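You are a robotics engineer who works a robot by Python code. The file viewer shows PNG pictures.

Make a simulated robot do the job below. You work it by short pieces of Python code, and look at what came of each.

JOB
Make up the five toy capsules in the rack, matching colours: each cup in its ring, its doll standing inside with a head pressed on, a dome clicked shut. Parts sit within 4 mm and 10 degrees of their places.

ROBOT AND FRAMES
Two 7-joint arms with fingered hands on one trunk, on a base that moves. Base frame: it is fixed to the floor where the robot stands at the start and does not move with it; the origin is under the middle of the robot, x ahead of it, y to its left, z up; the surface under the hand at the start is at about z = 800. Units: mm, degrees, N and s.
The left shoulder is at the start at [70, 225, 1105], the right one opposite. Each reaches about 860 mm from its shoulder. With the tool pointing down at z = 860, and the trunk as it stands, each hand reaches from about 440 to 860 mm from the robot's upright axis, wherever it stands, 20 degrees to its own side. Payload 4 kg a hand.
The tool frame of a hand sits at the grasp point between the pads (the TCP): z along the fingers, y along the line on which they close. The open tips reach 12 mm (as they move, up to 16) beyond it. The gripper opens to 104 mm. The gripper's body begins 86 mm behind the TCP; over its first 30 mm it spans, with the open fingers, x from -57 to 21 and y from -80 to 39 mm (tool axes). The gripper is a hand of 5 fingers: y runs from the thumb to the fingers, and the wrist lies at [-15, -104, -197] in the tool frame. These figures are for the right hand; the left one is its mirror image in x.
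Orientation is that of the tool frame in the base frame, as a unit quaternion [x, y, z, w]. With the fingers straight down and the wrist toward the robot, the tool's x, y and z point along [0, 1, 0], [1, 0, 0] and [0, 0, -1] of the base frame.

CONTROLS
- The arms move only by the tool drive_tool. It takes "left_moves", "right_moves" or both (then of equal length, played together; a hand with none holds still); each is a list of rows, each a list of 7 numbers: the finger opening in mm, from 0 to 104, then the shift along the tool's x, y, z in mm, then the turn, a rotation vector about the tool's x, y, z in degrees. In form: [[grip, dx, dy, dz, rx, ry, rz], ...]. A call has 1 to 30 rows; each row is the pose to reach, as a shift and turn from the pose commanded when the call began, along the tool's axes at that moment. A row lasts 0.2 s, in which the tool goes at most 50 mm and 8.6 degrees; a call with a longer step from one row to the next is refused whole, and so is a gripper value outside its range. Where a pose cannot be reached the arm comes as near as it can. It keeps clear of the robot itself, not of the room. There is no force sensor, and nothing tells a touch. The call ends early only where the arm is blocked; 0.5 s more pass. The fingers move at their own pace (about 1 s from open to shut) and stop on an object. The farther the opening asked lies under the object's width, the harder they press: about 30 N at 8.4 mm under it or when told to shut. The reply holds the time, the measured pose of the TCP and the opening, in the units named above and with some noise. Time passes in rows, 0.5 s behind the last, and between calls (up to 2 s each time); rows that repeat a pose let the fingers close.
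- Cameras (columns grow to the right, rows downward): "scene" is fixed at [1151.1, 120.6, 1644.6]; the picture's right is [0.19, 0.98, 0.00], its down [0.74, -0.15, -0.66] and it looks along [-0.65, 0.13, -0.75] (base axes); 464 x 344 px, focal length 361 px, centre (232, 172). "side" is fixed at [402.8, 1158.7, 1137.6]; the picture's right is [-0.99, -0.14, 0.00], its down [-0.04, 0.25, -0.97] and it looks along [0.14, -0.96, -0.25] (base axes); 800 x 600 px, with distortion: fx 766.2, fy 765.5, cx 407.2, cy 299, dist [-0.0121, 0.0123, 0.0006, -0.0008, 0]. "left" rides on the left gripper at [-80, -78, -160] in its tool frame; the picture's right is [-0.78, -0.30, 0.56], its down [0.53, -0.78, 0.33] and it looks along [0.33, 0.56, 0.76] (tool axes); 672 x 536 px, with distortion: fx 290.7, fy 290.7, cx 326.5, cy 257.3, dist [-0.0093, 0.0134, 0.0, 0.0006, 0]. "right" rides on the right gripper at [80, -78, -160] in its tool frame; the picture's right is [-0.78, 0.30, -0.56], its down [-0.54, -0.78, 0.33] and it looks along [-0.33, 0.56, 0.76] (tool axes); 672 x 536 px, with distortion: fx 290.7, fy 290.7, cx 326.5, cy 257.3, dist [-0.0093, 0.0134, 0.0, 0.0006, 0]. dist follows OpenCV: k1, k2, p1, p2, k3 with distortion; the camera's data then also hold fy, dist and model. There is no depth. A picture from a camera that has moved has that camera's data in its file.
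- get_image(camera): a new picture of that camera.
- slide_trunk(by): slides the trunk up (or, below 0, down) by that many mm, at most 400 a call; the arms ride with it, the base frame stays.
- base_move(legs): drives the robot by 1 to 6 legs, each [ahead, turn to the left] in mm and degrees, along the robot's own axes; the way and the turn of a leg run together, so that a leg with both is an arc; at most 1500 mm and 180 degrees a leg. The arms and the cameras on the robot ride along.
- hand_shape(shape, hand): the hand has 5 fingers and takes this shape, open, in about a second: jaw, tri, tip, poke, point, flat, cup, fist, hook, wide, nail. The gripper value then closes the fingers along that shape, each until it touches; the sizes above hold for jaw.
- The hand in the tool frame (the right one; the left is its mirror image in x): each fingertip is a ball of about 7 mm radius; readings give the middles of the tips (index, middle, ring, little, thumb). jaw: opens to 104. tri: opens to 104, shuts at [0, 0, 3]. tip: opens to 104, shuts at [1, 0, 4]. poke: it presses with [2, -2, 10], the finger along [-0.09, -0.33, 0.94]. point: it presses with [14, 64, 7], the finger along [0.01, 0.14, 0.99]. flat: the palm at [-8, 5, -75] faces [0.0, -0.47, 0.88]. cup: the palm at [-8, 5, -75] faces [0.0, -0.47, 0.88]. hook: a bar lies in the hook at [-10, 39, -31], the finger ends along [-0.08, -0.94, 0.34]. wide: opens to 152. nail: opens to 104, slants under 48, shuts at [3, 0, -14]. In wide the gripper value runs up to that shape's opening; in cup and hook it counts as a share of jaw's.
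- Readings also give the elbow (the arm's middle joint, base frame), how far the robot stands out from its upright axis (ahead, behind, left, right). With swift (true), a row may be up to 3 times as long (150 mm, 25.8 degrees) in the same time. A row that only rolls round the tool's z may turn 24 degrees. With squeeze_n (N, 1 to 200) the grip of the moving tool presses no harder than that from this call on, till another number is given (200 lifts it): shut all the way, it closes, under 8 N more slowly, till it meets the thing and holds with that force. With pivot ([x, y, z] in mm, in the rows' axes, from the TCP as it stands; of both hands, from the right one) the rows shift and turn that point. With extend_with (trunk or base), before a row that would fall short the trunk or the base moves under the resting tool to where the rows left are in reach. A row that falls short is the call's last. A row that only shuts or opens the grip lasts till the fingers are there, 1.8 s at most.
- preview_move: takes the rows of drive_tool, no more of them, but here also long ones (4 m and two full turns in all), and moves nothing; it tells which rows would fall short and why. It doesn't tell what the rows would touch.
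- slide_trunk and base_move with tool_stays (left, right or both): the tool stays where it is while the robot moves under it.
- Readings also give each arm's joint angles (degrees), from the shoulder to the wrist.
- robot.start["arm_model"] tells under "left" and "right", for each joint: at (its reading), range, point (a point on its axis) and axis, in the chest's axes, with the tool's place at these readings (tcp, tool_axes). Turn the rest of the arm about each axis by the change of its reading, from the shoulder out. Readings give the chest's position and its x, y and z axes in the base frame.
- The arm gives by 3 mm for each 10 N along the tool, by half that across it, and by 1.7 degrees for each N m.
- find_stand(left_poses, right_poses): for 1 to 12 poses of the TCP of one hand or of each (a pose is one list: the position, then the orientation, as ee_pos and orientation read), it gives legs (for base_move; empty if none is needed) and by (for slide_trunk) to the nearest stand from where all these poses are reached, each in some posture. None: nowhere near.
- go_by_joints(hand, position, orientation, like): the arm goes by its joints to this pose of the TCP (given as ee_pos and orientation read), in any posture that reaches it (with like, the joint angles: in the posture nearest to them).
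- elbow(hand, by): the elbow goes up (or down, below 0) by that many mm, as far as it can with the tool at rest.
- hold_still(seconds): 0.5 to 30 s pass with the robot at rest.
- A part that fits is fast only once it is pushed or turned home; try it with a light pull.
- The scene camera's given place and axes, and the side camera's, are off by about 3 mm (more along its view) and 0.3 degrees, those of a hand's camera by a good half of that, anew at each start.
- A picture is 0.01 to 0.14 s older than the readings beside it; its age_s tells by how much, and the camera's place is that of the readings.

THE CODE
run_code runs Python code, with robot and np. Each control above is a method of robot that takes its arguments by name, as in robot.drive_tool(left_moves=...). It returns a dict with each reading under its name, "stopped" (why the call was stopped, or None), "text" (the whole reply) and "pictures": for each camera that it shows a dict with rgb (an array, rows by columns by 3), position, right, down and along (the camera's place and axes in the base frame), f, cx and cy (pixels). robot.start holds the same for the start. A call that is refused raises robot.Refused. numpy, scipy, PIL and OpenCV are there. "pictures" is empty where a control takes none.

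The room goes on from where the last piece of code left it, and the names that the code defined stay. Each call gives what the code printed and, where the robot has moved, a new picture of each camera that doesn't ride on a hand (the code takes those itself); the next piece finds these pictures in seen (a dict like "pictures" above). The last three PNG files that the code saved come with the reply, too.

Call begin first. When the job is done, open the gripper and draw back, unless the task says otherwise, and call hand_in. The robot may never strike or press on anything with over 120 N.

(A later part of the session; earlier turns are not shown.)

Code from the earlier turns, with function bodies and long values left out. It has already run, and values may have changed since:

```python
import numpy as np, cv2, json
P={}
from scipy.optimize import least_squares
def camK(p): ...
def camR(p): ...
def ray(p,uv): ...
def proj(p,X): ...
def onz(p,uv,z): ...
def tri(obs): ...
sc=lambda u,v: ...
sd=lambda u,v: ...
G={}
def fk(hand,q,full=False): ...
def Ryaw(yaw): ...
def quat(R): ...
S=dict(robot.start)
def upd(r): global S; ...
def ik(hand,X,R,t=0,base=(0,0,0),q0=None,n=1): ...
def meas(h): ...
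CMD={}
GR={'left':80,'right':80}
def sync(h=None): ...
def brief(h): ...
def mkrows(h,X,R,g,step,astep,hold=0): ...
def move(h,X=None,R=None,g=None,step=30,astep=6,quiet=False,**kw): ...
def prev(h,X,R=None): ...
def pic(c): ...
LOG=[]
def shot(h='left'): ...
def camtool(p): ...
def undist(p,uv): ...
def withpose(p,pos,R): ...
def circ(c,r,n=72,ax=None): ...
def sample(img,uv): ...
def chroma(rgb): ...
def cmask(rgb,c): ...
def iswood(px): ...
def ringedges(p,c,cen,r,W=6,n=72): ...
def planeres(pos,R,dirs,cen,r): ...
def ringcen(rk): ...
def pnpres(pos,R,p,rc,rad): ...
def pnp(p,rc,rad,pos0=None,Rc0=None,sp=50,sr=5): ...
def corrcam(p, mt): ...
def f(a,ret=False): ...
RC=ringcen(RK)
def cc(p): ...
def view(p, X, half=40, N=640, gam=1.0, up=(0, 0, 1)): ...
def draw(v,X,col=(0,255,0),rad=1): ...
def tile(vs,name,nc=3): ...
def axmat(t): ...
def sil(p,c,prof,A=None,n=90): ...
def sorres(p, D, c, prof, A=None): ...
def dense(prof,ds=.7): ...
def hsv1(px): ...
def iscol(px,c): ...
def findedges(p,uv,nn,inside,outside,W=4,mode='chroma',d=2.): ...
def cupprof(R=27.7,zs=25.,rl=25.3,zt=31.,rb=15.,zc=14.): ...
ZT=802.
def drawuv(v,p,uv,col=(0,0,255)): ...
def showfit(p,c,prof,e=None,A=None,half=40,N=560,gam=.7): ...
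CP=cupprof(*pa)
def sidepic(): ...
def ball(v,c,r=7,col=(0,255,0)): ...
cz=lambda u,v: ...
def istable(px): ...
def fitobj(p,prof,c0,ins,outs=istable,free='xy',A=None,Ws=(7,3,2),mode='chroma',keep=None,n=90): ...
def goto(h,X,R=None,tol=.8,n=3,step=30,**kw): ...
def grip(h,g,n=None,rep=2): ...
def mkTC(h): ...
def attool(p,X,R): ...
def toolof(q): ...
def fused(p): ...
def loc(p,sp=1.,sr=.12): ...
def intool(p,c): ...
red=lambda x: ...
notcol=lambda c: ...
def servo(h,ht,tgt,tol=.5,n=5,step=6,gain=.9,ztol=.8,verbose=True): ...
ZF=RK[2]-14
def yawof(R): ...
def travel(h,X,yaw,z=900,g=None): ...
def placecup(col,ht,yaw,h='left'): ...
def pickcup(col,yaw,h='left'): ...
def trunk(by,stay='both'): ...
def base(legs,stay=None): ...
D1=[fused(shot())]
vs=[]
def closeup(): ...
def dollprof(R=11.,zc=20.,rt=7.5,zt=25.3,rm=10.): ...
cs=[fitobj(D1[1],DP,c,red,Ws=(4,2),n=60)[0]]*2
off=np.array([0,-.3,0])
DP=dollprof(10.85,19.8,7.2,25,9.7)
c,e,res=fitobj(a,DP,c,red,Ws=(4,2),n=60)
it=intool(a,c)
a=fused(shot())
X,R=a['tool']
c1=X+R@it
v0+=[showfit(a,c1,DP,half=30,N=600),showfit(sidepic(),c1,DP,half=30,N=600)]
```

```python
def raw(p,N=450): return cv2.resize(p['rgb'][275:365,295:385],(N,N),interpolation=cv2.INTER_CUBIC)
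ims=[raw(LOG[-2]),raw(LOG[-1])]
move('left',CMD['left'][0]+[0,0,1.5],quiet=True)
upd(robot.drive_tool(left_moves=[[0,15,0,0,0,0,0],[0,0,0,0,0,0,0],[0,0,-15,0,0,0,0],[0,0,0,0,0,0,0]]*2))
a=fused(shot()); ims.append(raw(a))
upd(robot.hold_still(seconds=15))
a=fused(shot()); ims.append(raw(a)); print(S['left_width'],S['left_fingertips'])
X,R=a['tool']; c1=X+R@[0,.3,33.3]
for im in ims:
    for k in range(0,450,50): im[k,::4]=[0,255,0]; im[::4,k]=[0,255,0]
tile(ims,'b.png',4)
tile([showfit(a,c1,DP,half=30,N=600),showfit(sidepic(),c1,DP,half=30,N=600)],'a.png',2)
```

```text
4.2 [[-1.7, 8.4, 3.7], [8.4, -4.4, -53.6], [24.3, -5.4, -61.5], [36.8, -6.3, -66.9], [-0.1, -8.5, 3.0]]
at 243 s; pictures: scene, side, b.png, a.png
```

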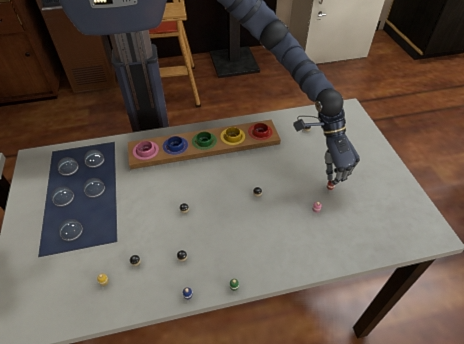

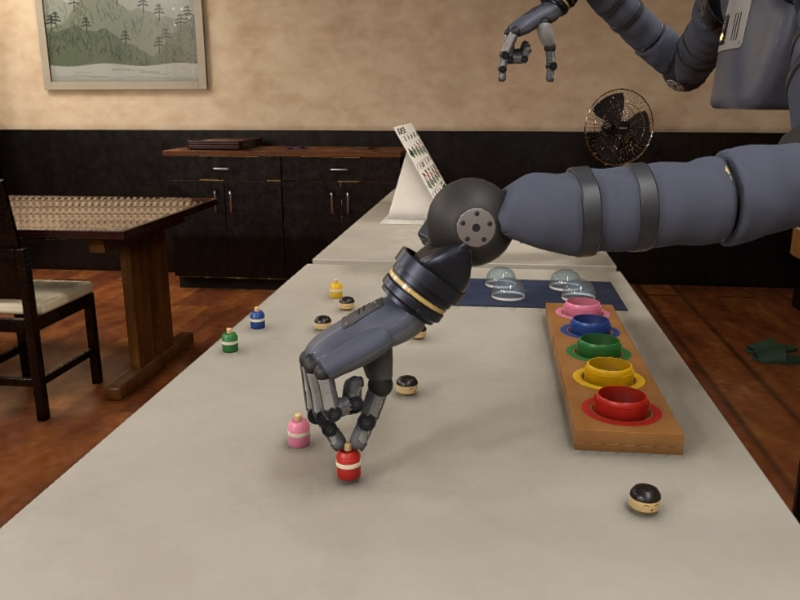

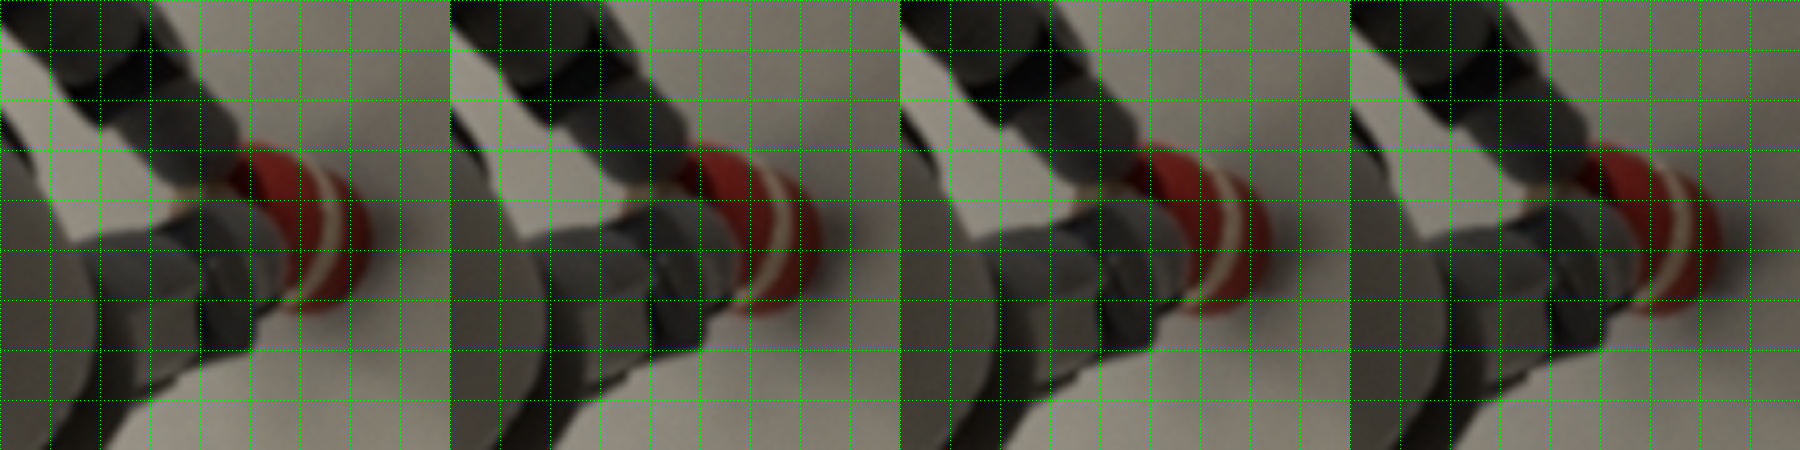

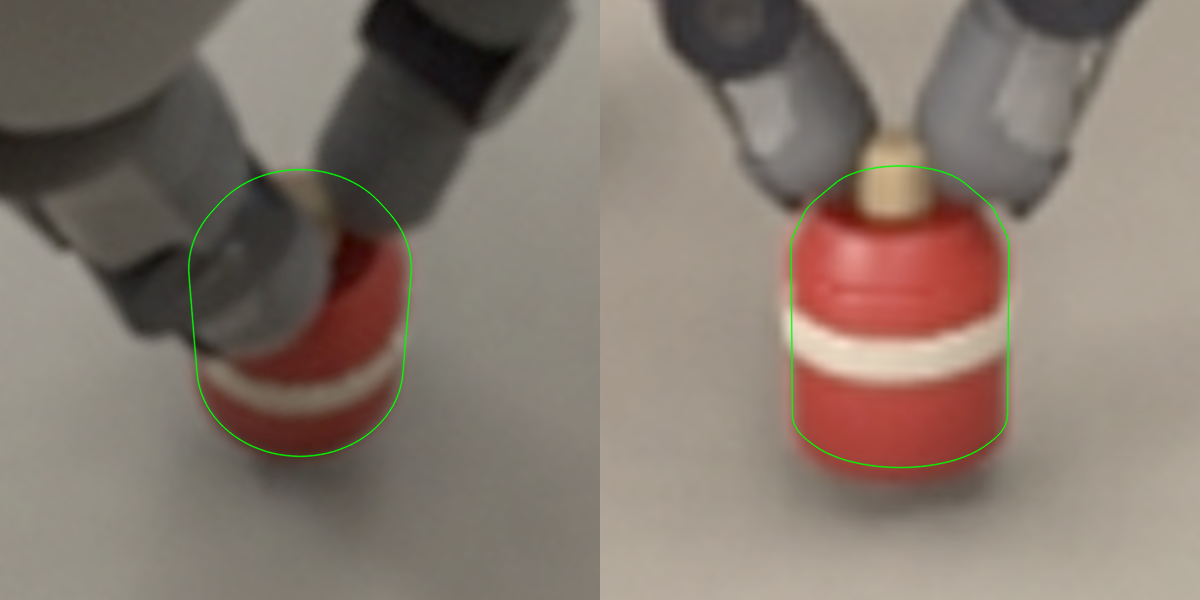

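```python
def lum(p): return p['rgb'].astype(float).sum(2,keepdims=True)/3
def circedges(p,cen,r,W=3,n=72,sign=1,check=None,img=None,d=.75):
    img=lum(p) if img is None else img
    uv=proj(p,circ(cen,r,n)); t=np.roll(uv,-1,0)-np.roll(uv,1,0); nn=np.c_[t[:,1],-t[:,0]]; nn/=np.linalg.norm(nn,axis=1)[:,None]
    nn*=np.sign(((proj(p,circ(cen,r+1,n))-uv)*nn).sum(1))[:,None]
    s=np.arange(-W,W+.01,.25); out=[]; H,Wd=img.shape[:2]; rgb=p['rgb'].astype(float)
    for u,v in zip(uv,nn):
        if not(8<u[0]<Wd-8 and 8<u[1]<H-8): continue
        g=sign*(sample(img,u+(s+d)[:,None]*v)-sample(img,u+(s-d)[:,None]*v))[:,0]
        k=np.argmax(g)
        if k<2 or k>len(g)-3 or g[k]<3: continue
        lo,hi=max(0,k-4),min(len(g),k+5); w=np.clip(g[lo:hi]-.6*g[k],0,None); e=u+v*((w*s[lo:hi]).sum()/w.sum())
        if check is not None and not check(sample(rgb,e+np.array([-2.5,-1,1])[:,None]*v)): continue
        out.append(e)
    return np.array(out).reshape(-1,2)
def rimfit(p,c0,col,r=23.4,zr=30.3,freer=False):
    c=np.array(c0,float)+[0,0,zr]
    V=p['rgb'].max(2,keepdims=True).astype(float)
    for W in(4,2):
        e=circedges(p,c,r,W,img=V,check=lambda px:(hsv1(px)[:,1]>50).all()); D=undist(p,e)
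        s=least_squares(lambda a:planeres(p['position'],camR(p),D,np.r_[a[:2],c[2]],a[2] if freer else r),np.r_[c[:2],r][:3 if freer else 2],loss='cauchy',f_scale=.4)
        c[:2]=s.x[:2]
    return c-[0,0,zr],e,np.median(abs(s.fun)),s.x[2:]
for i,col,c in [(58,'pink',[746.6,435.6,802]),(59,'pink',[746.6,435.6,802]),(44,'yellow',[568,619.5,802]),(45,'yellow',[568,619.5,802]),(31,'blue',[524,420.5,802]),(32,'blue',[524,420.5,802]),(71,'green',[727.6,591.5,802]),(72,'green',[727.6,591.5,802]),(12,'red',[405,271,802]),(13,'red',[405,271,802])]:
    a=fused(LOG[i]); c,e,res=fitobj(a,CP,c,lambda x:iscol(x,col),Ws=(4,2)); c2,e2,r2,rr=rimfit(a,c,col,freer=True)
    print(col,a['tool'][1].T@(c2-c),len(e2),round(r2,2),rr)
vs=[]
for i,col in [(30,'red'),(43,'blue'),(57,'yellow'),(69,'pink'),(83,'green')]:
    a=loc(LOG[i]); c2,e2,r2,rr=rimfit(a,np.r_[RC[col][:2],ZF],col,freer=True); print(col,c2-RC[col],len(e2),round(r2,2),rr)
    v=view(a,c2+[0,0,25],35,360,.7); drawuv(v,a,e2); draw(v,circ(c2+[0,0,30.3],23.4,48)); vs.append(v)
tile(vs,'a.png',5)
a=fused(LOG[-1]); X,R=a['tool']
c,e,res=fitobj(a,DP,X+R@[0,.3,33.3],red,Ws=(3,2),n=90); print(intool(a,c),res,len(e))
c,e,res=fitobj(a,DP,X+R@[0,.3,33.3],red,Ws=(3,2),n=90,keep=lambda uv,nn,z:z<11); print(intool(a,c),res,len(e))
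```

```text
pink [0.2 0.3 0. ] 72 0.06 [23.6]
pink [ 0.4  0.5 -0. ] 72 0.06 [23.7]
yellow [0.2 0.2 0. ] 72 0.07 [23.6]
yellow [0.5 0.7 0. ] 72 0.08 [23.7]
blue [ 0.   0.2 -0. ] 50 0.05 [23.5]
blue [ 0.1  0.4 -0. ] 46 0.1 [23.6]
green [0.3 0.3 0. ] 53 0.16 [23.8]
green [0.3 0.6 0. ] 48 0.1 [23.9]
red [0.5 0.6 0. ] 72 0.12 [23.7]
red [0.6 0.8 0. ] 68 0.07 [23.9]
red [  1.6   0.8 -14. ] 72 0.13 [23.7]
blue [  0.6   0.6 -14. ] 69 0.1 [23.7]
yellow [  0.8   0.5 -14. ] 71 0.09 [23.7]
pink [  1.4   0.2 -14. ] 68 0.11 [23.7]
green [  0.2   0.  -14. ] 72 0.09 [23.7]
[ 0.4  0.  33.3] 0.07706311401927199 34
[ 0.3  0.1 33.3] 0.07686219449058598 25
at 243 s; pictures: a.png
```

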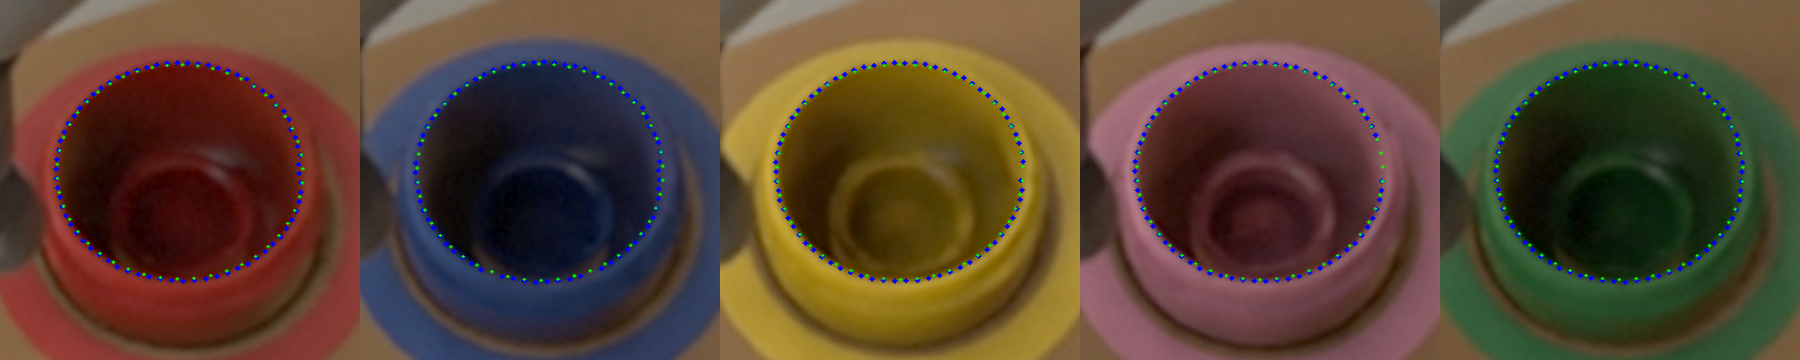

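```python
_rimfit=rimfit
def rimfit(p,c0,col,r=23.65,zr=31.3,freer=False): return _rimfit(p,c0,col,r,zr,freer)
CC={}
for i,col in [(30,'red'),(43,'blue'),(57,'yellow'),(69,'pink'),(83,'green')]:
    CC[col]=rimfit(loc(LOG[i]),np.r_[RC[col][:2],ZF],col)[0]; print(col,CC[col]-RC[col])
ht=np.array([.35,.05,33.3])
move('left',CMD['left'][0]+[0,0,55],step=12,quiet=True)
move('left',[430,430,900],Ryaw(-30),step=20,astep=5,quiet=True)
move('left',np.r_[CC['red'][:2],895],Ryaw(-70),step=20,astep=5,quiet=True)
a=servo('left',ht,CC['red']+[0,0,36],tol=.8,ztol=2,n=3,gain=.7)
c2,e2,r2,rr=rimfit(a,CC['red'],'red'); print(c2-CC['red'],len(e2),r2)
X,R=a['tool']; v1=showfit(a,X+R@ht,DP,half=45,N=600); drawuv(v1,a,e2)
a=servo('left',ht,CC['red']+[0,0,16],tol=.6,ztol=1.2,n=4,gain=.7)
c2,e2,r2,rr=rimfit(a,CC['red'],'red'); print(c2-CC['red'],len(e2),r2)
X,R=a['tool']; v2=showfit(a,X+R@ht,DP,half=45,N=600); drawuv(v2,a,e2)
tile([v1,v2,showfit(sidepic(),X+R@ht,DP,half=45,N=600)],'a.png',3)
```

```text
red [  1.    0.9 -14. ]
blue [  0.1   0.8 -14. ]
yellow [  0.4   0.7 -14. ]
pink [  0.9   0.4 -14. ]
green [ -0.3   0.2 -14. ]
  servo 0 err [-1.   1.2 14.8] corr [-0.4  0.9  0.7]
  servo 1 err [1.9 0.5 0.1] corr [0.2 0.9 0. ]
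  servo 2 err [ 0.1 -0.6 -0.1] corr [-0.1 -0.6  0.1]
[-0.1  0.   0. ] 57 0.14612287614082228
  servo 0 err [ 0.1 -0.7 19.9] corr [-0.2 -0.6  0. ]
  servo 1 err [-0.7 -0.6  0.2] corr [-0.5  0.4 -0.4]
  servo 2 err [-0.7 -0.5  0.4] corr [-0.4  0.4 -0.2]
  servo 3 err [-0.4 -0.4  0.1] corr [-0.2  0.4 -0.3]
  servo 4 err [-0.3  0.5 -0.1] corr [-0.1  0.6 -0.2]
[-0. -0.  0.] 54 0.14028140105895198
at 253 s; pictures: scene, side, a.png
```

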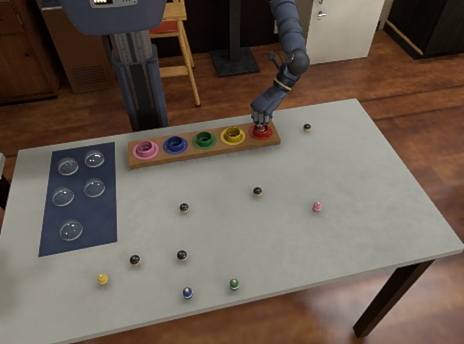

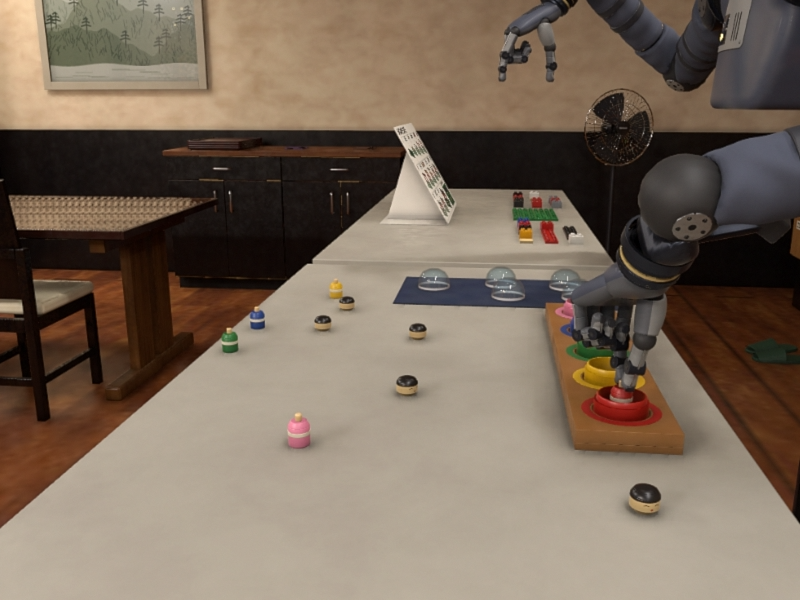

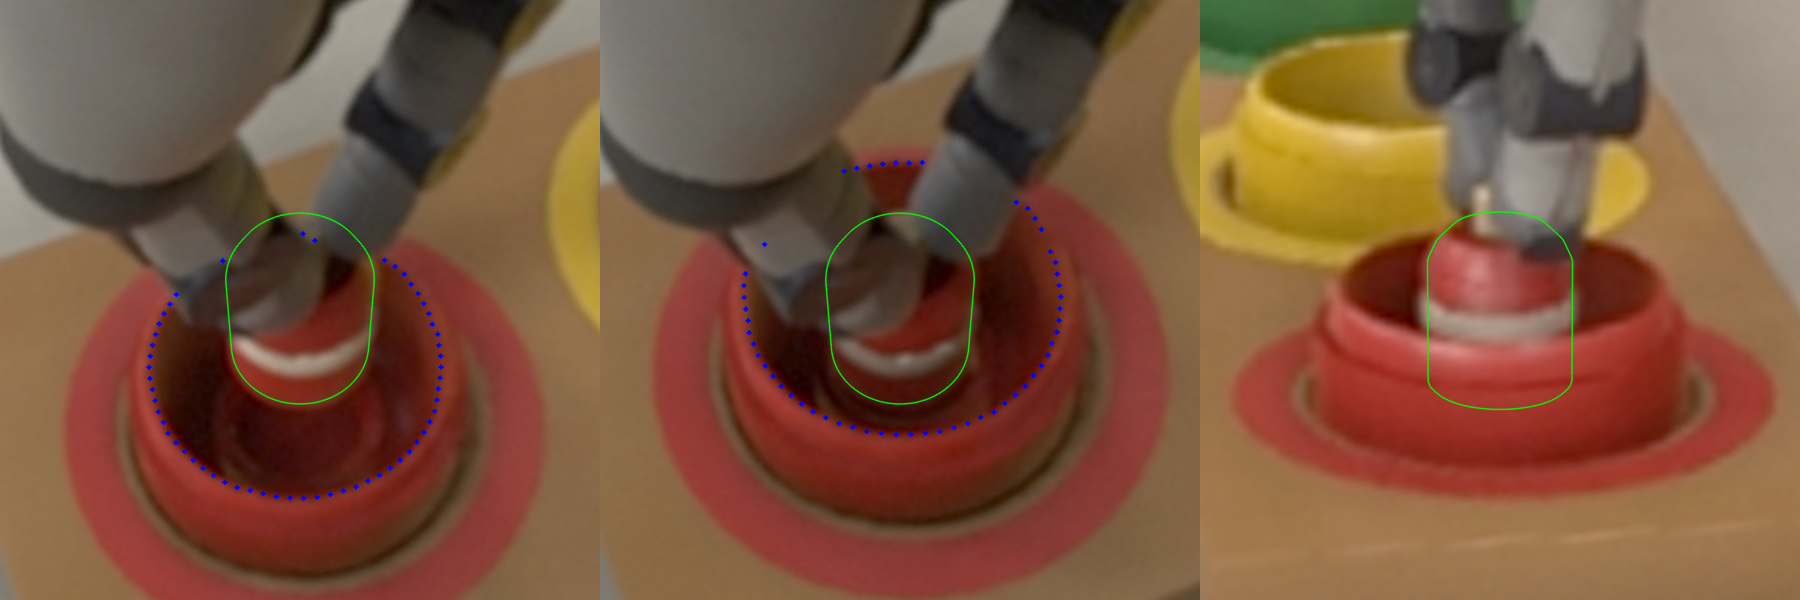

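```python
vs=[]
def stepto(h,ht,tgt,a,gain=.6,step=2.5):
    X,R=a['tool']; e=X+R@ht-tgt
    move(h,CMD[h][0]-e*np.array([gain,gain,1.]),step=step,quiet=True)
    a=loc(shot(h)); X,R=a['tool']; print('  step err',X+R@ht-tgt,'w',S[h+'_width'],'cmd-tool',CMD[h][0]-X); return a
for z in (10,6,4):
    a=stepto('left',ht,CC['red']+[0,0,z],a); X,R=a['tool']; vs.append(showfit(a,X+R@ht,DP,half=35,N=450))
vs.append(showfit(sidepic(),X+R@ht,DP,half=35,N=450))
tile(vs,'a.png',4)
```

```text
step err [-0.   0.3 -1. ] w 4.3 cmd-tool [ 1.1 -0.1  1.8]
  step err [-0.  -0.5  0.6] w 4.3 cmd-tool [1.1 0.5 1.2]
  step err [ 0.1 -0.4  1.2] w 4.4 cmd-tool [ 1.   0.7 -0. ]
at 255 s; pictures: scene, side, a.png
```

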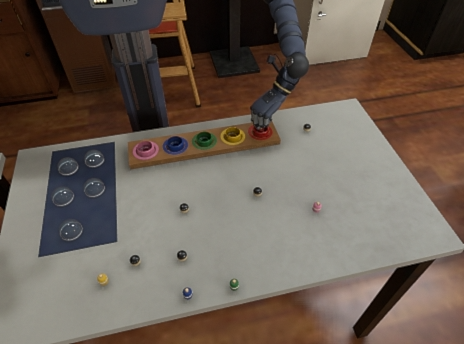

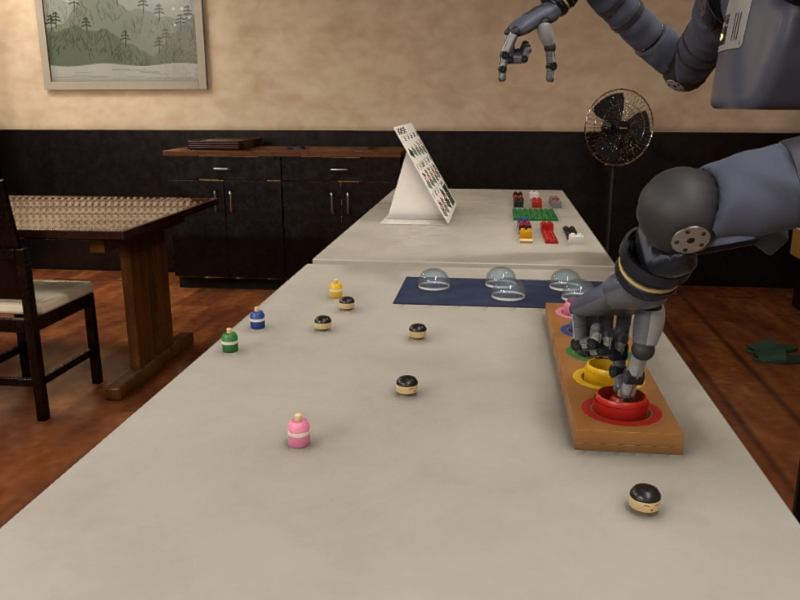

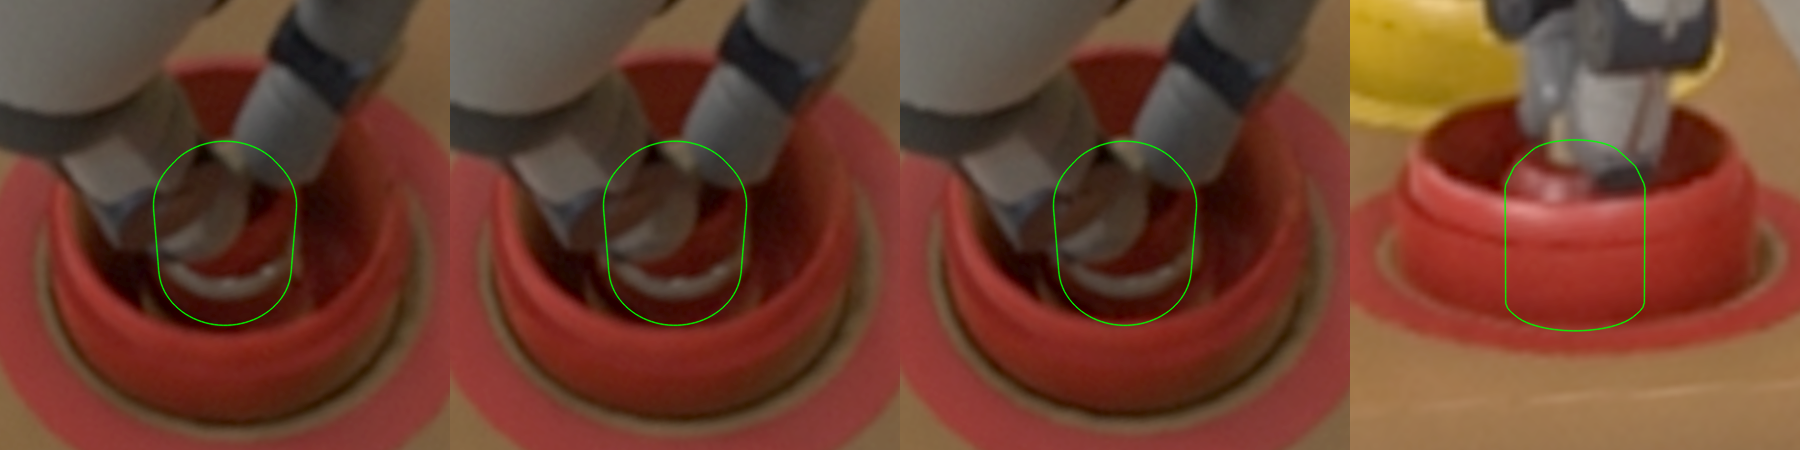

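```python
grip('left',15,4,3)
move('left',CMD['left'][0]+[0,0,30],step=6,quiet=True)
grip('left',50)
a=loc(shot()); 
def pegview(p,c,half=30,N=600,zb=4):
    v=view(p,c+[0,0,28],half,N,.7)
    for z,r,cl in((zb+32,3.4,(0,255,0)),(zb+25,3.6,(0,255,255)),(zb+25,7.2,(0,0,255)),(zb+15.8,11.1,(0,255,0))): draw(v,circ(c+[0,0,z],r,16),cl)
    return v
tile([pegview(a,CC['red']),pegview(sidepic(),CC['red'])],'a.png',2)
```

```text
grip 15 w 15.6 tips [[-1.2, 13.6, 3.7], [8.0, -3.1, -47.7], [-0.5, -15.4, 2.8]] [291.8, 386.6, 847.9]
grip 50 w 48.9 tips [[-0.1, 32.7, 4.4], [8.7, -4.1, -46.8], [-0.4, -33.5, 2.7]] [293.6, 386.8, 876.7]
at 259 s; pictures: scene, side, a.png
```

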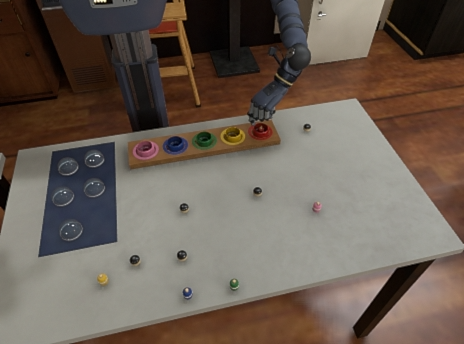

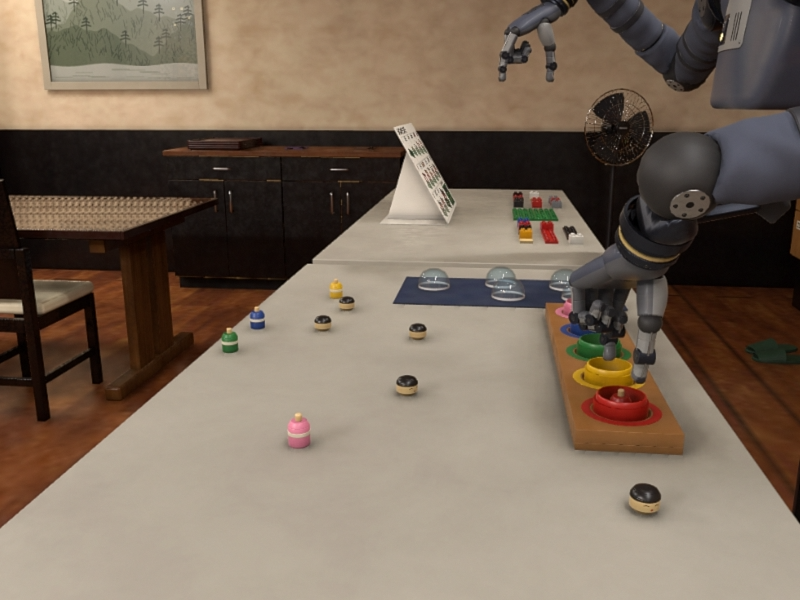

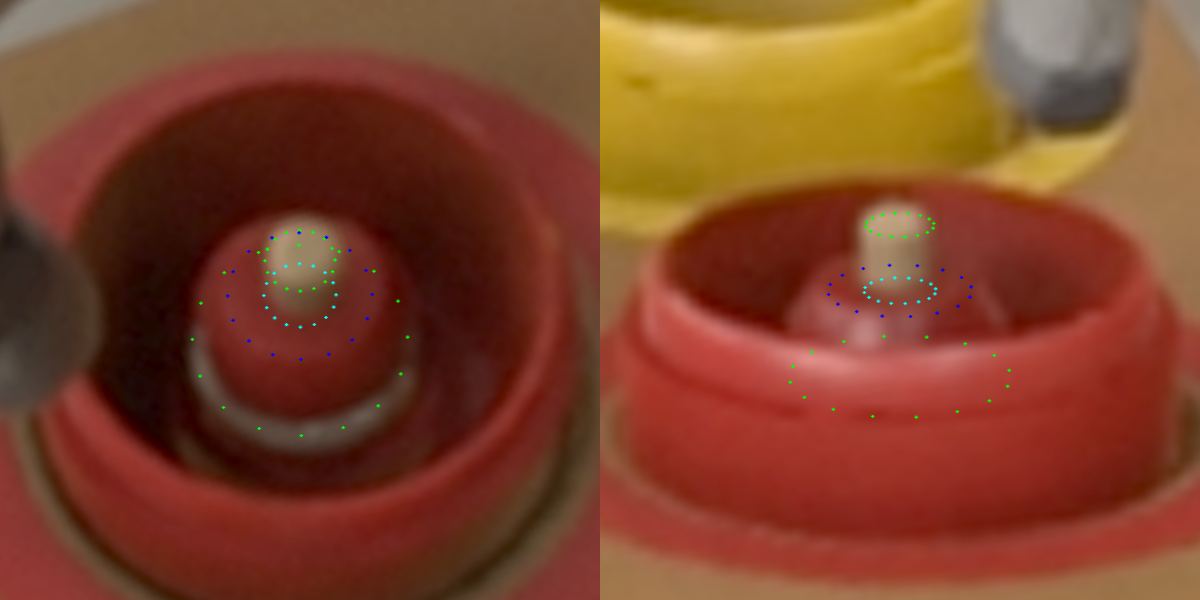

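```python
ZB=5.2
def approach(h,prof,c,ins,tgt,zs,tol=.8,ztol=.6,outs=istable,mode='chroma',n=60,W0=(8,3,2),keep=None):
    R=CMD[h][1]; tgt=np.array(tgt,float); first=True
    for dz in list(zs)+[None]:
        a=fused(shot(h)); c,e,res=fitobj(a,prof,c,ins,outs,Ws=W0 if first else (3,2),n=n,mode=mode,keep=keep); first=False; it=intool(a,c)
        print('  ',c,round(res,2),len(e),it); assert res<.6
        if dz is None or (np.linalg.norm((it-tgt)[:2])<tol and abs(it[2]-tgt[2])<ztol): break
        d=c-R@tgt+[0,0,dz]-a['tool'][0]
        move(h,CMD[h][0]+d*np.array([.8,.8,1 if abs(d[2])>3 else .75]),step=8,quiet=True)
    return a,c,e,it
def pickdoll(col,yaw,h='left'):
    ins=lambda x:iscol(x,col); c=np.r_[G['peg_'+col][:2]+[3.5,-1.5],ZT]
    travel(h,c,yaw,890,g=36); move(h,np.r_[c[:2],858],step=15,quiet=True)
    a,c,e,it=approach(h,DP,c,ins,[.2,0,33.1],[10,0,0,0,0,0])
    assert np.linalg.norm(it[:2])<1.6 and abs(it[2]-33.1)<1.1
    v=[showfit(a,c,DP,e,half=30,N=450),showfit(sidepic(),c,DP,half=30,N=450)]
    grip(h,20,4); grip(h,13,4); grip(h,0,4,5)
    move(h,CMD[h][0]+[0,0,5],step=2,quiet=True); upd(robot.hold_still(seconds=1.))
    a=fused(shot(h)); X,R=a['tool']; c,e,res=fitobj(a,DP,X+R@[.3,0,33.3],ins,Ws=(3,2)); ht=intool(a,c); print('held',ht,res,len(e),S[h+'_width'])
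    tile(v+[showfit(a,c,DP,e,half=30,N=450),showfit(sidepic(),c,DP,half=30,N=450)],'a.png',4)
    return ht
def placedoll(col,ht,yaw=-70,h='left'):
    move(h,np.r_[CC[col][:2],897],Ryaw(yaw),step=20,astep=5,quiet=True)
    a=servo(h,ht,CC[col]+[0,0,36],tol=1.2,ztol=2,n=3,gain=.7)
    c2,e2,r2,rr=rimfit(a,CC[col],col); print('cup',c2-CC[col],len(e2),r2); assert np.linalg.norm(c2-CC[col])<1.5
    a=servo(h,ht,CC[col]+[0,0,16],tol=.7,ztol=1.2,n=4,gain=.7)
    X,R=a['tool']; vs=[showfit(a,X+R@ht,DP,half=35,N=450)]
    for z in (10,6.5,5):
        a=stepto(h,ht,CC[col]+[0,0,z],a); X,R=a['tool']
    vs.append(showfit(a,X+R@ht,DP,half=35,N=450))
    assert (X+R@ht-CC[col])[2]<7.2
    grip(h,15,4,3); move(h,CMD[h][0]+[0,0,30],step=6,quiet=True); grip(h,50)
    a=loc(shot(h)); PV[col]=a
    tile(vs+[pegview(a,CC[col],N=450,zb=ZB),pegview(sidepic(),CC[col],N=450,zb=ZB)],'b.png',4)
PV={'red':a}
travel('left',[450,400],-30,900)
ht=pickdoll('pink',13)
```

```text
[615.2 467.9 802. ] 0.12 48 [ 2.6  0.2 56.3]
   [615.6 468.  802. ] 0.04 48 [-0.4  0.3 45.1]
   [615.  468.2 802. ] 0.07 42 [ 0.8 -1.1 32.6]
   [615.7 467.  802. ] 0.09 47 [-0.7 -0.8 31.1]
   [615.7 468.1 802. ] 0.06 46 [-0.2  0.5 33.8]
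   [615.3 468.  802. ] 0.07 46 [-0.1  0.7 33.1]
grip 20 w 18.6 tips [[0.6, 17.0, 4.5], [8.7, -4.1, -46.8], [0.4, -17.8, 3.5]] [615.3, 467.7, 835.0]
grip 13 w 14.4 tips [[-1.1, 13.4, 3.6], [8.7, -4.2, -47.8], [0.5, -12.7, 2.2]] [615.3, 467.6, 835.2]
grip 0 w 5.9 tips [[-1.4, 7.9, 4.7], [8.3, -3.1, -52.7], [-1.0, -10.6, 2.5]] [615.5, 467.4, 835.1]
held [ 4.7 -0.6 33.3] 0.060770172553433054 34 0.0
at 276 s; pictures: scene, side, a.png
```

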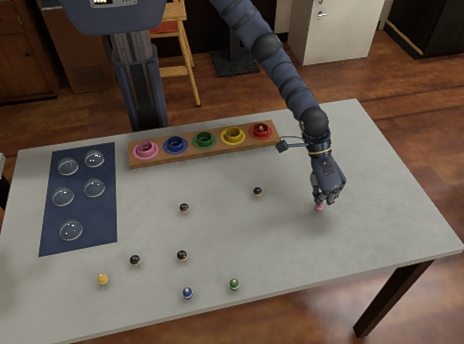

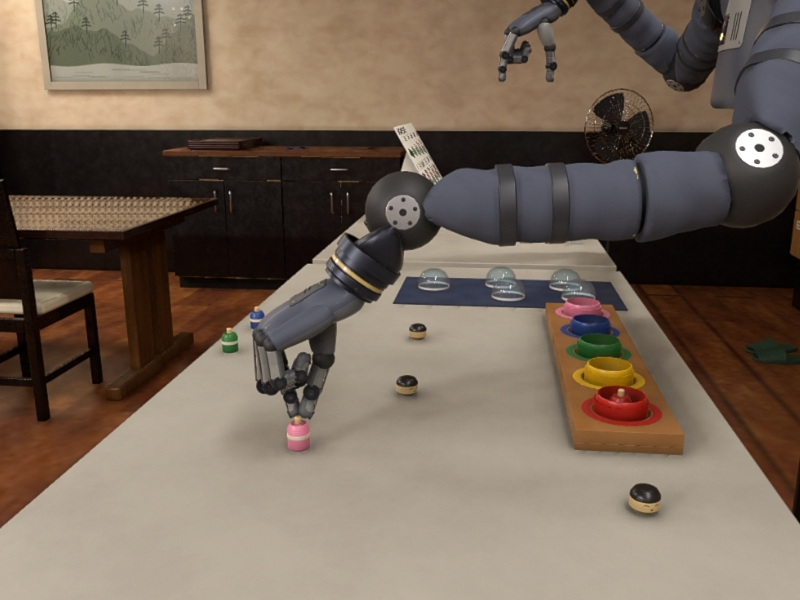

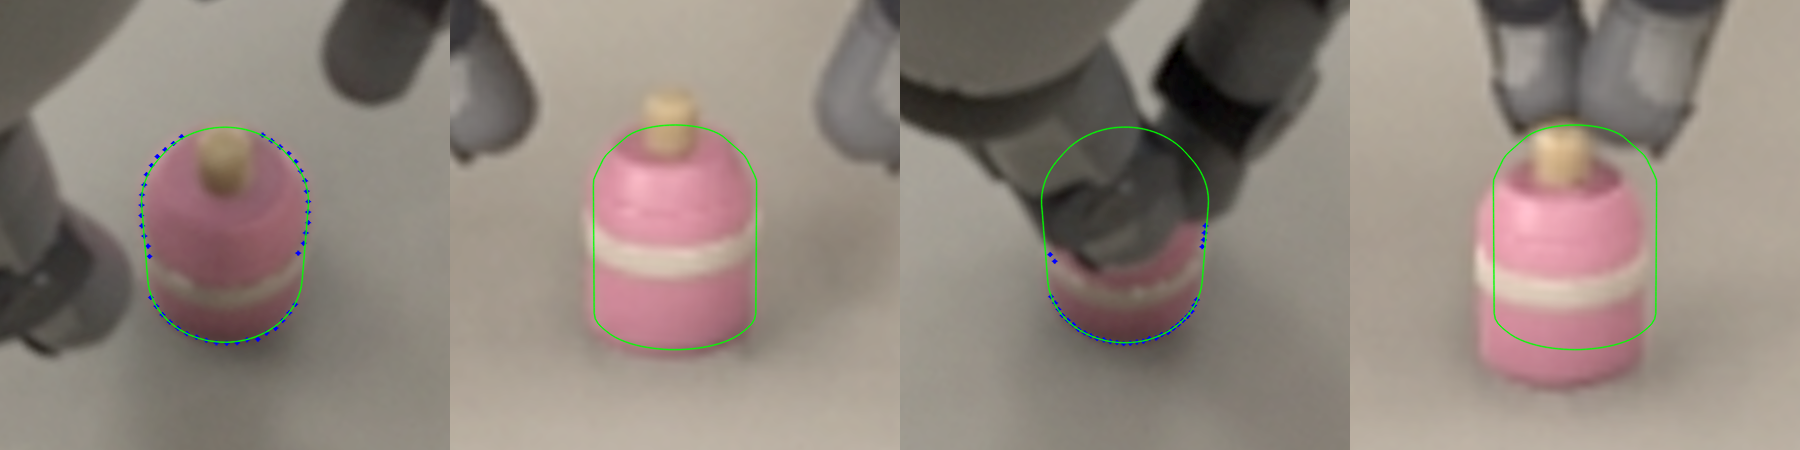

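```python
move('left',CMD['left'][0]+[0,0,25],step=6,quiet=True)
vs=[]
for g in (13,6):
    grip('left',g+6,4); grip('left',g,4,3)
    a=fused(shot()); X,R=a['tool']; v=view(a,X,25,600,.6)
    T=np.array(S['left_fingertips']); print(T[[0,4]])
    for i,r in((0,6.5),(4,7.6)): ball(v,X+R@(T[i]-[0,0,2.3]),r)
    draw(v,X+R@[0,0,1.3],(255,0,0),3)
    vs.append(v)
# the red doll as it was held
a=fused([p for p in LOG if abs(p['cmd'][0][0]-550)<5 and abs(p['cmd'][0][1]-535)<5][-1]); X,R=a['tool']; v=view(a,X,25,600,.6)
for i,r in((0,6.5),(4,7.6)): ball(v,X+R@(a['tips'][i]-[0,0,2.3]),r)
draw(v,X+R@[0,0,1.3],(255,0,0),3); vs.append(v)
tile(vs,'a.png',3)
```

```text
grip 19 w 16.6 tips [[-0.6, 15.8, 4.2], [8.5, -4.0, -47.1], [0.4, -16.3, 3.4]] [614.0, 467.5, 864.9]
grip 13 w 15.4 tips [[-1.0, 12.9, 2.4], [9.8, -4.2, -46.9], [0.2, -13.2, 2.1]] [614.0, 467.6, 864.9]
[[ -1.   12.9   2.4]
 [  0.2 -13.2   2.1]]
grip 12 w 10.4 tips [[-1.4, 13.2, 4.2], [8.7, -3.2, -47.1], [0.3, -14.4, 2.3]] [614.0, 467.6, 864.9]
grip 6 w 7.9 tips [[-1.3, 10.1, 4.0], [8.7, -3.2, -47.1], [0.3, -11.4, 3.4]] [614.0, 467.6, 864.9]
[[ -1.3  10.1   4. ]
 [  0.3 -11.4   3.4]]
at 284 s; pictures: scene, side, a.png
```

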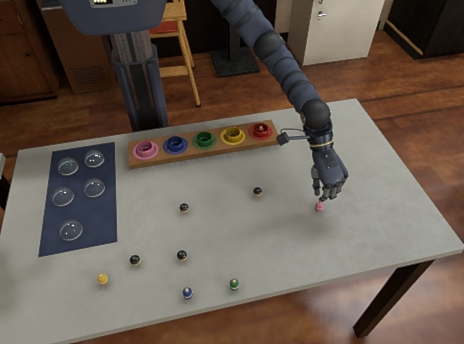

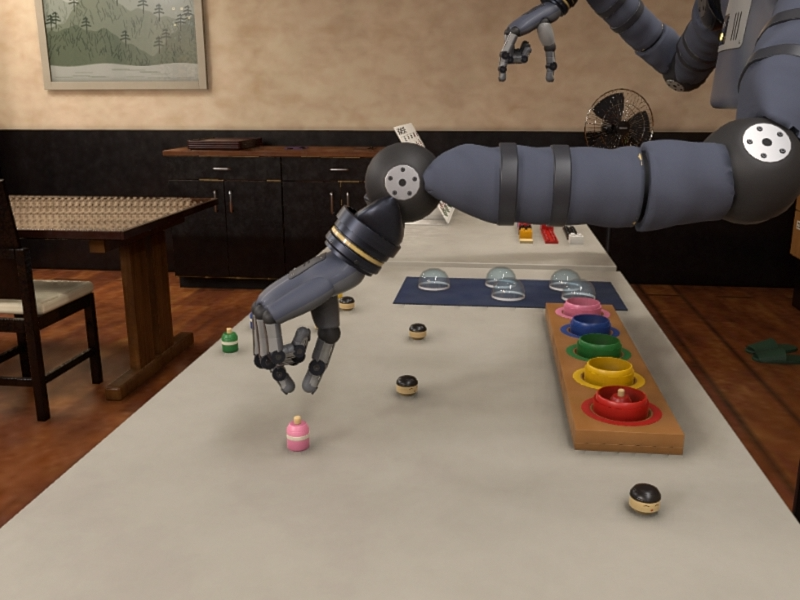

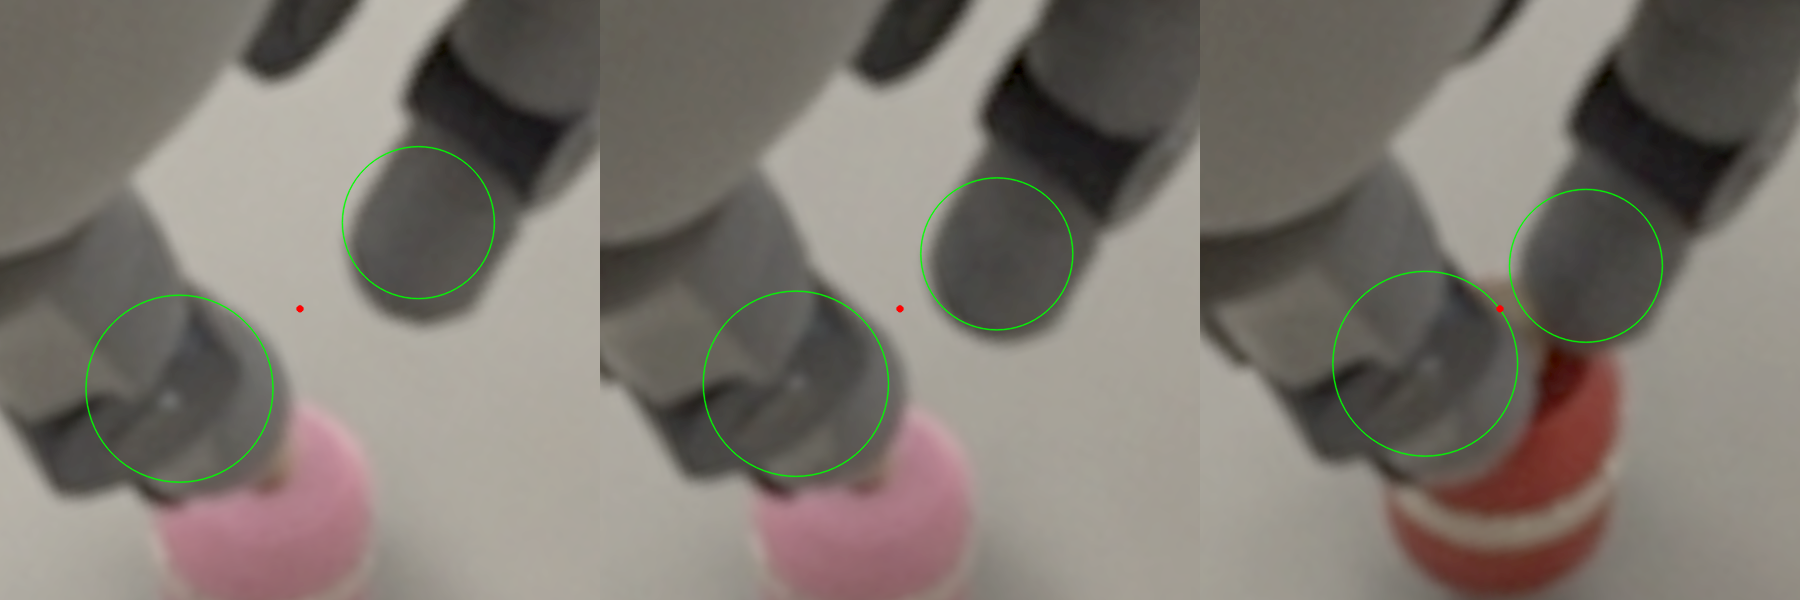

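```python
PIN=np.array([-2.4,-.7,33.1])
def pickdoll(col,yaw,h='left',c=None,trav=True):
    ins=lambda x:iscol(x,col); c=np.r_[G['peg_'+col][:2]+[3.5,-1.5],ZT] if c is None else np.array(c,float)
    if trav: travel(h,c,yaw,890,g=36)
    else: grip(h,36,4)
    move(h,np.r_[c[:2],858],step=15,quiet=True)
    a,c,e,it=approach(h,DP,c,ins,PIN,[10,0,0,0,0,0,0],tol=.7)
    assert np.linalg.norm((it-PIN)[:2])<1.4 and abs(it[2]-33.1)<1.1
    v=[showfit(a,c,DP,e,half=30,N=450),showfit(sidepic(),c,DP,half=30,N=450)]
    grip(h,20,4); grip(h,13,4); grip(h,0,4,5)
    move(h,CMD[h][0]+[0,0,5],step=2,quiet=True); upd(robot.hold_still(seconds=3.))
    a=fused(shot(h)); X,R=a['tool']; c,e,res=fitobj(a,DP,X+R@np.r_[it[:2],it[2]+.2],ins,Ws=(3,2)); ht=intool(a,c); print('held',ht,res,len(e),S[h+'_width'],S[h+'_fingertips'])
    tile(v+[showfit(a,c,DP,e,half=30,N=450),showfit(sidepic(),c,DP,half=30,N=450)],'a.png',4)
    return ht
ht=pickdoll('pink',13,c=[615,473,ZT],trav=False)
```

```text
grip 36 w 36.8 tips [[0.5, 24.5, 3.8], [8.7, -3.2, -47.1], [0.3, -25.6, 3.4]] [614.0, 467.5, 864.9]
   [614. 475. 802.] 0.1 46 [ 3.8 -0.2 56.3]
   [614.5 474.9 802. ] 0.06 47 [-2.4 -0.9 44.1]
   [614.5 475.6 802. ] 0.09 46 [-2.8 -0.4 34.2]
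   [615.1 474.2 802. ] 0.1 44 [-2.9  0.2 31.3]
   [614.5 475.  802. ] 0.08 47 [-2.2 -1.8 33.5]
   [614.8 474.7 802. ] 0.09 47 [-1.9  0.2 32.9]
   [614.8 474.9 802. ] 0.06 46 [-1.6 -0.7 32.9]
   [615.  474.9 802. ] 0.12 44 [-2.1 -1.  33. ]
grip 20 w 18.5 tips [[0.0, 16.8, 4.3], [8.7, -3.2, -47.1], [-0.3, -18.4, 2.9]] [615.2, 477.4, 835.6]
grip 13 w 11.7 tips [[-0.7, 13.2, 4.4], [7.8, -3.8, -48.3], [0.1, -13.8, 2.8]] [615.2, 477.4, 835.6]
grip 0 w 3.6 tips [[-2.4, 8.8, 3.8], [8.3, -3.8, -54.5], [0.6, -9.7, 3.0]] [615.6, 478.2, 835.5]
held [-3.5 -0.6 33.2] 0.13622753243551083 43 3.5 [[-0.9, 8.7, 4.1], [8.3, -3.8, -54.5], [25.7, -4.8, -62.2], [37.3, -6.1, -67.7], [-2.6, -7.9, 2.8]]
at 299 s; pictures: scene, side, a.png
```

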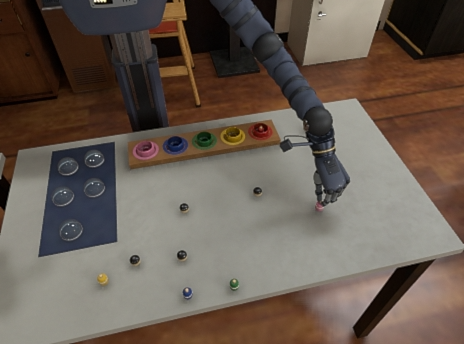

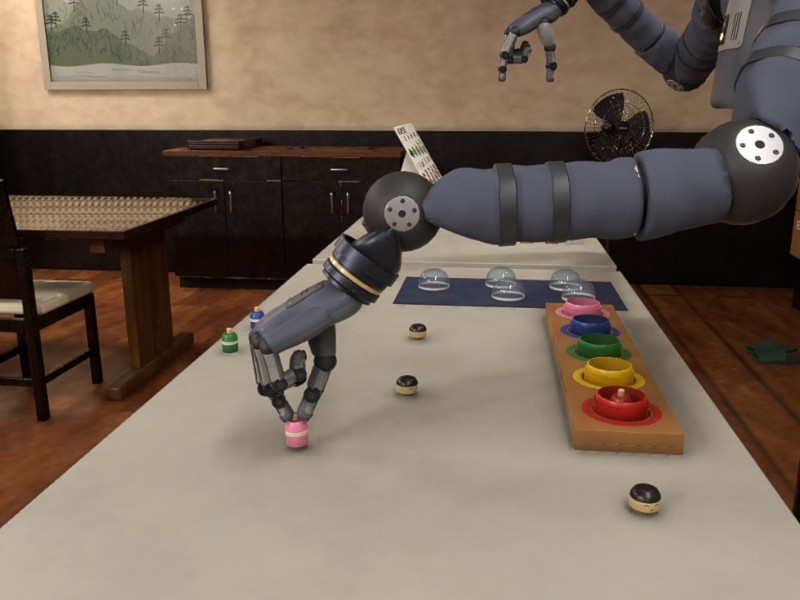

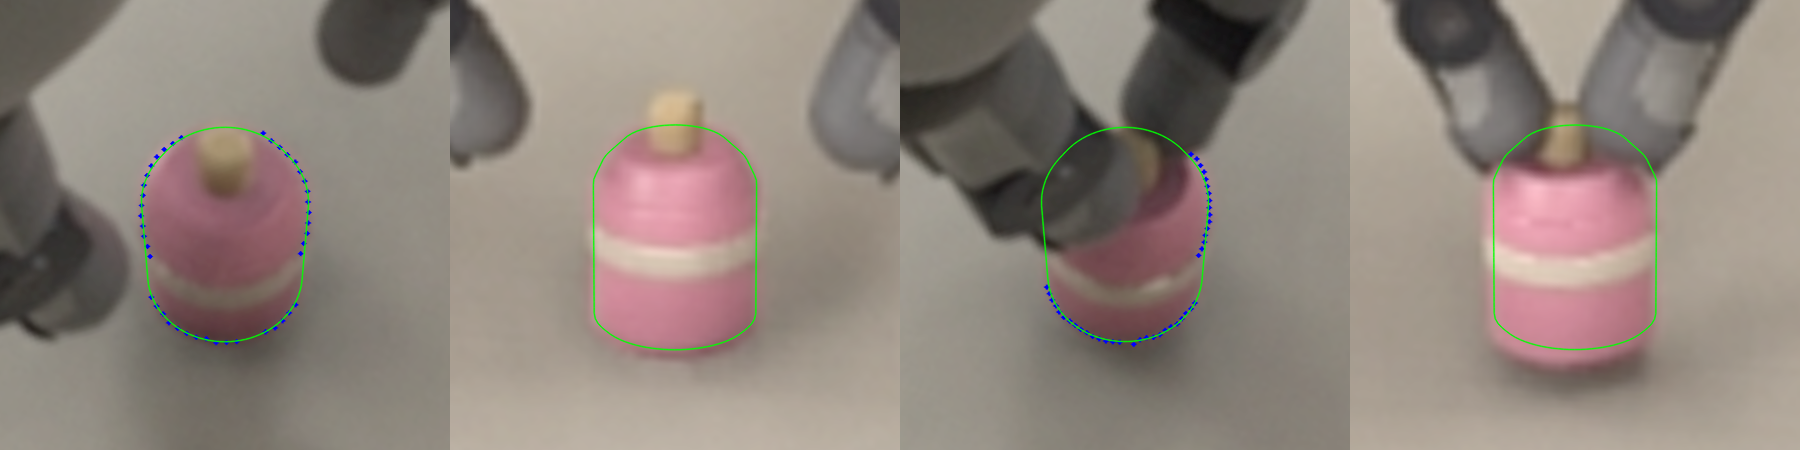

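```python
def holdtest(col,ht,h='left'):
    ins=lambda x:iscol(x,col); p0=LOG[-1]
    upd(robot.drive_tool(**{h+'_moves':[[0,12,0,0,0,0,0],[0,0,0,0,0,0,0],[0,0,-12,0,0,0,0],[0,0,0,0,0,0,0]]*2}))
    upd(robot.hold_still(seconds=8))
    a=fused(shot(h)); X,R=a['tool']; c,e,res=fitobj(a,DP,X+R@ht,ins,Ws=(3,2)); h2=intool(a,c)
    c3,e3,res3=fitobj(a,DP,c,ins,Ws=(2,),keep=lambda uv,nn,z:z<11); 
    print('test',h2,h2-ht,res,'low part',intool(a,c3),S[h+'_width'],S[h+'_fingertips'])
    tile([raw(p0),raw(a),showfit(a,c,DP,e,half=30,N=450),showfit(sidepic(),c,DP,half=30,N=450)],'c.png',4)
    assert np.linalg.norm(h2-ht)<.6 and S[h+'_width']>2
    return intool(a,c3)
ht=holdtest('pink',ht)
```

```text
test [-2.4 -0.8 33.2] [ 1.1 -0.2  0. ] 0.08285705278934302 low part [-2.3 -0.9 33.2] 4.1 [[-0.3, 7.3, 3.9], [8.3, -3.8, -54.5], [25.7, -4.8, -62.2], [37.3, -6.1, -67.7], [0.1, -8.9, 3.2]]
Traceback (most recent call last):
  File "code42", line 12, in <module>
    ht=holdtest('pink',ht)
  File "code42", line 10, in holdtest
    assert np.linalg.norm(h2-ht)<.6 and S[h+'_width']>2
           ^^^^^^^^^^^^^^^^^^^^^^^^^^^^^^^^^^^^^^^^^^^^
AssertionError
at 309 s; pictures: scene, side, c.png
```

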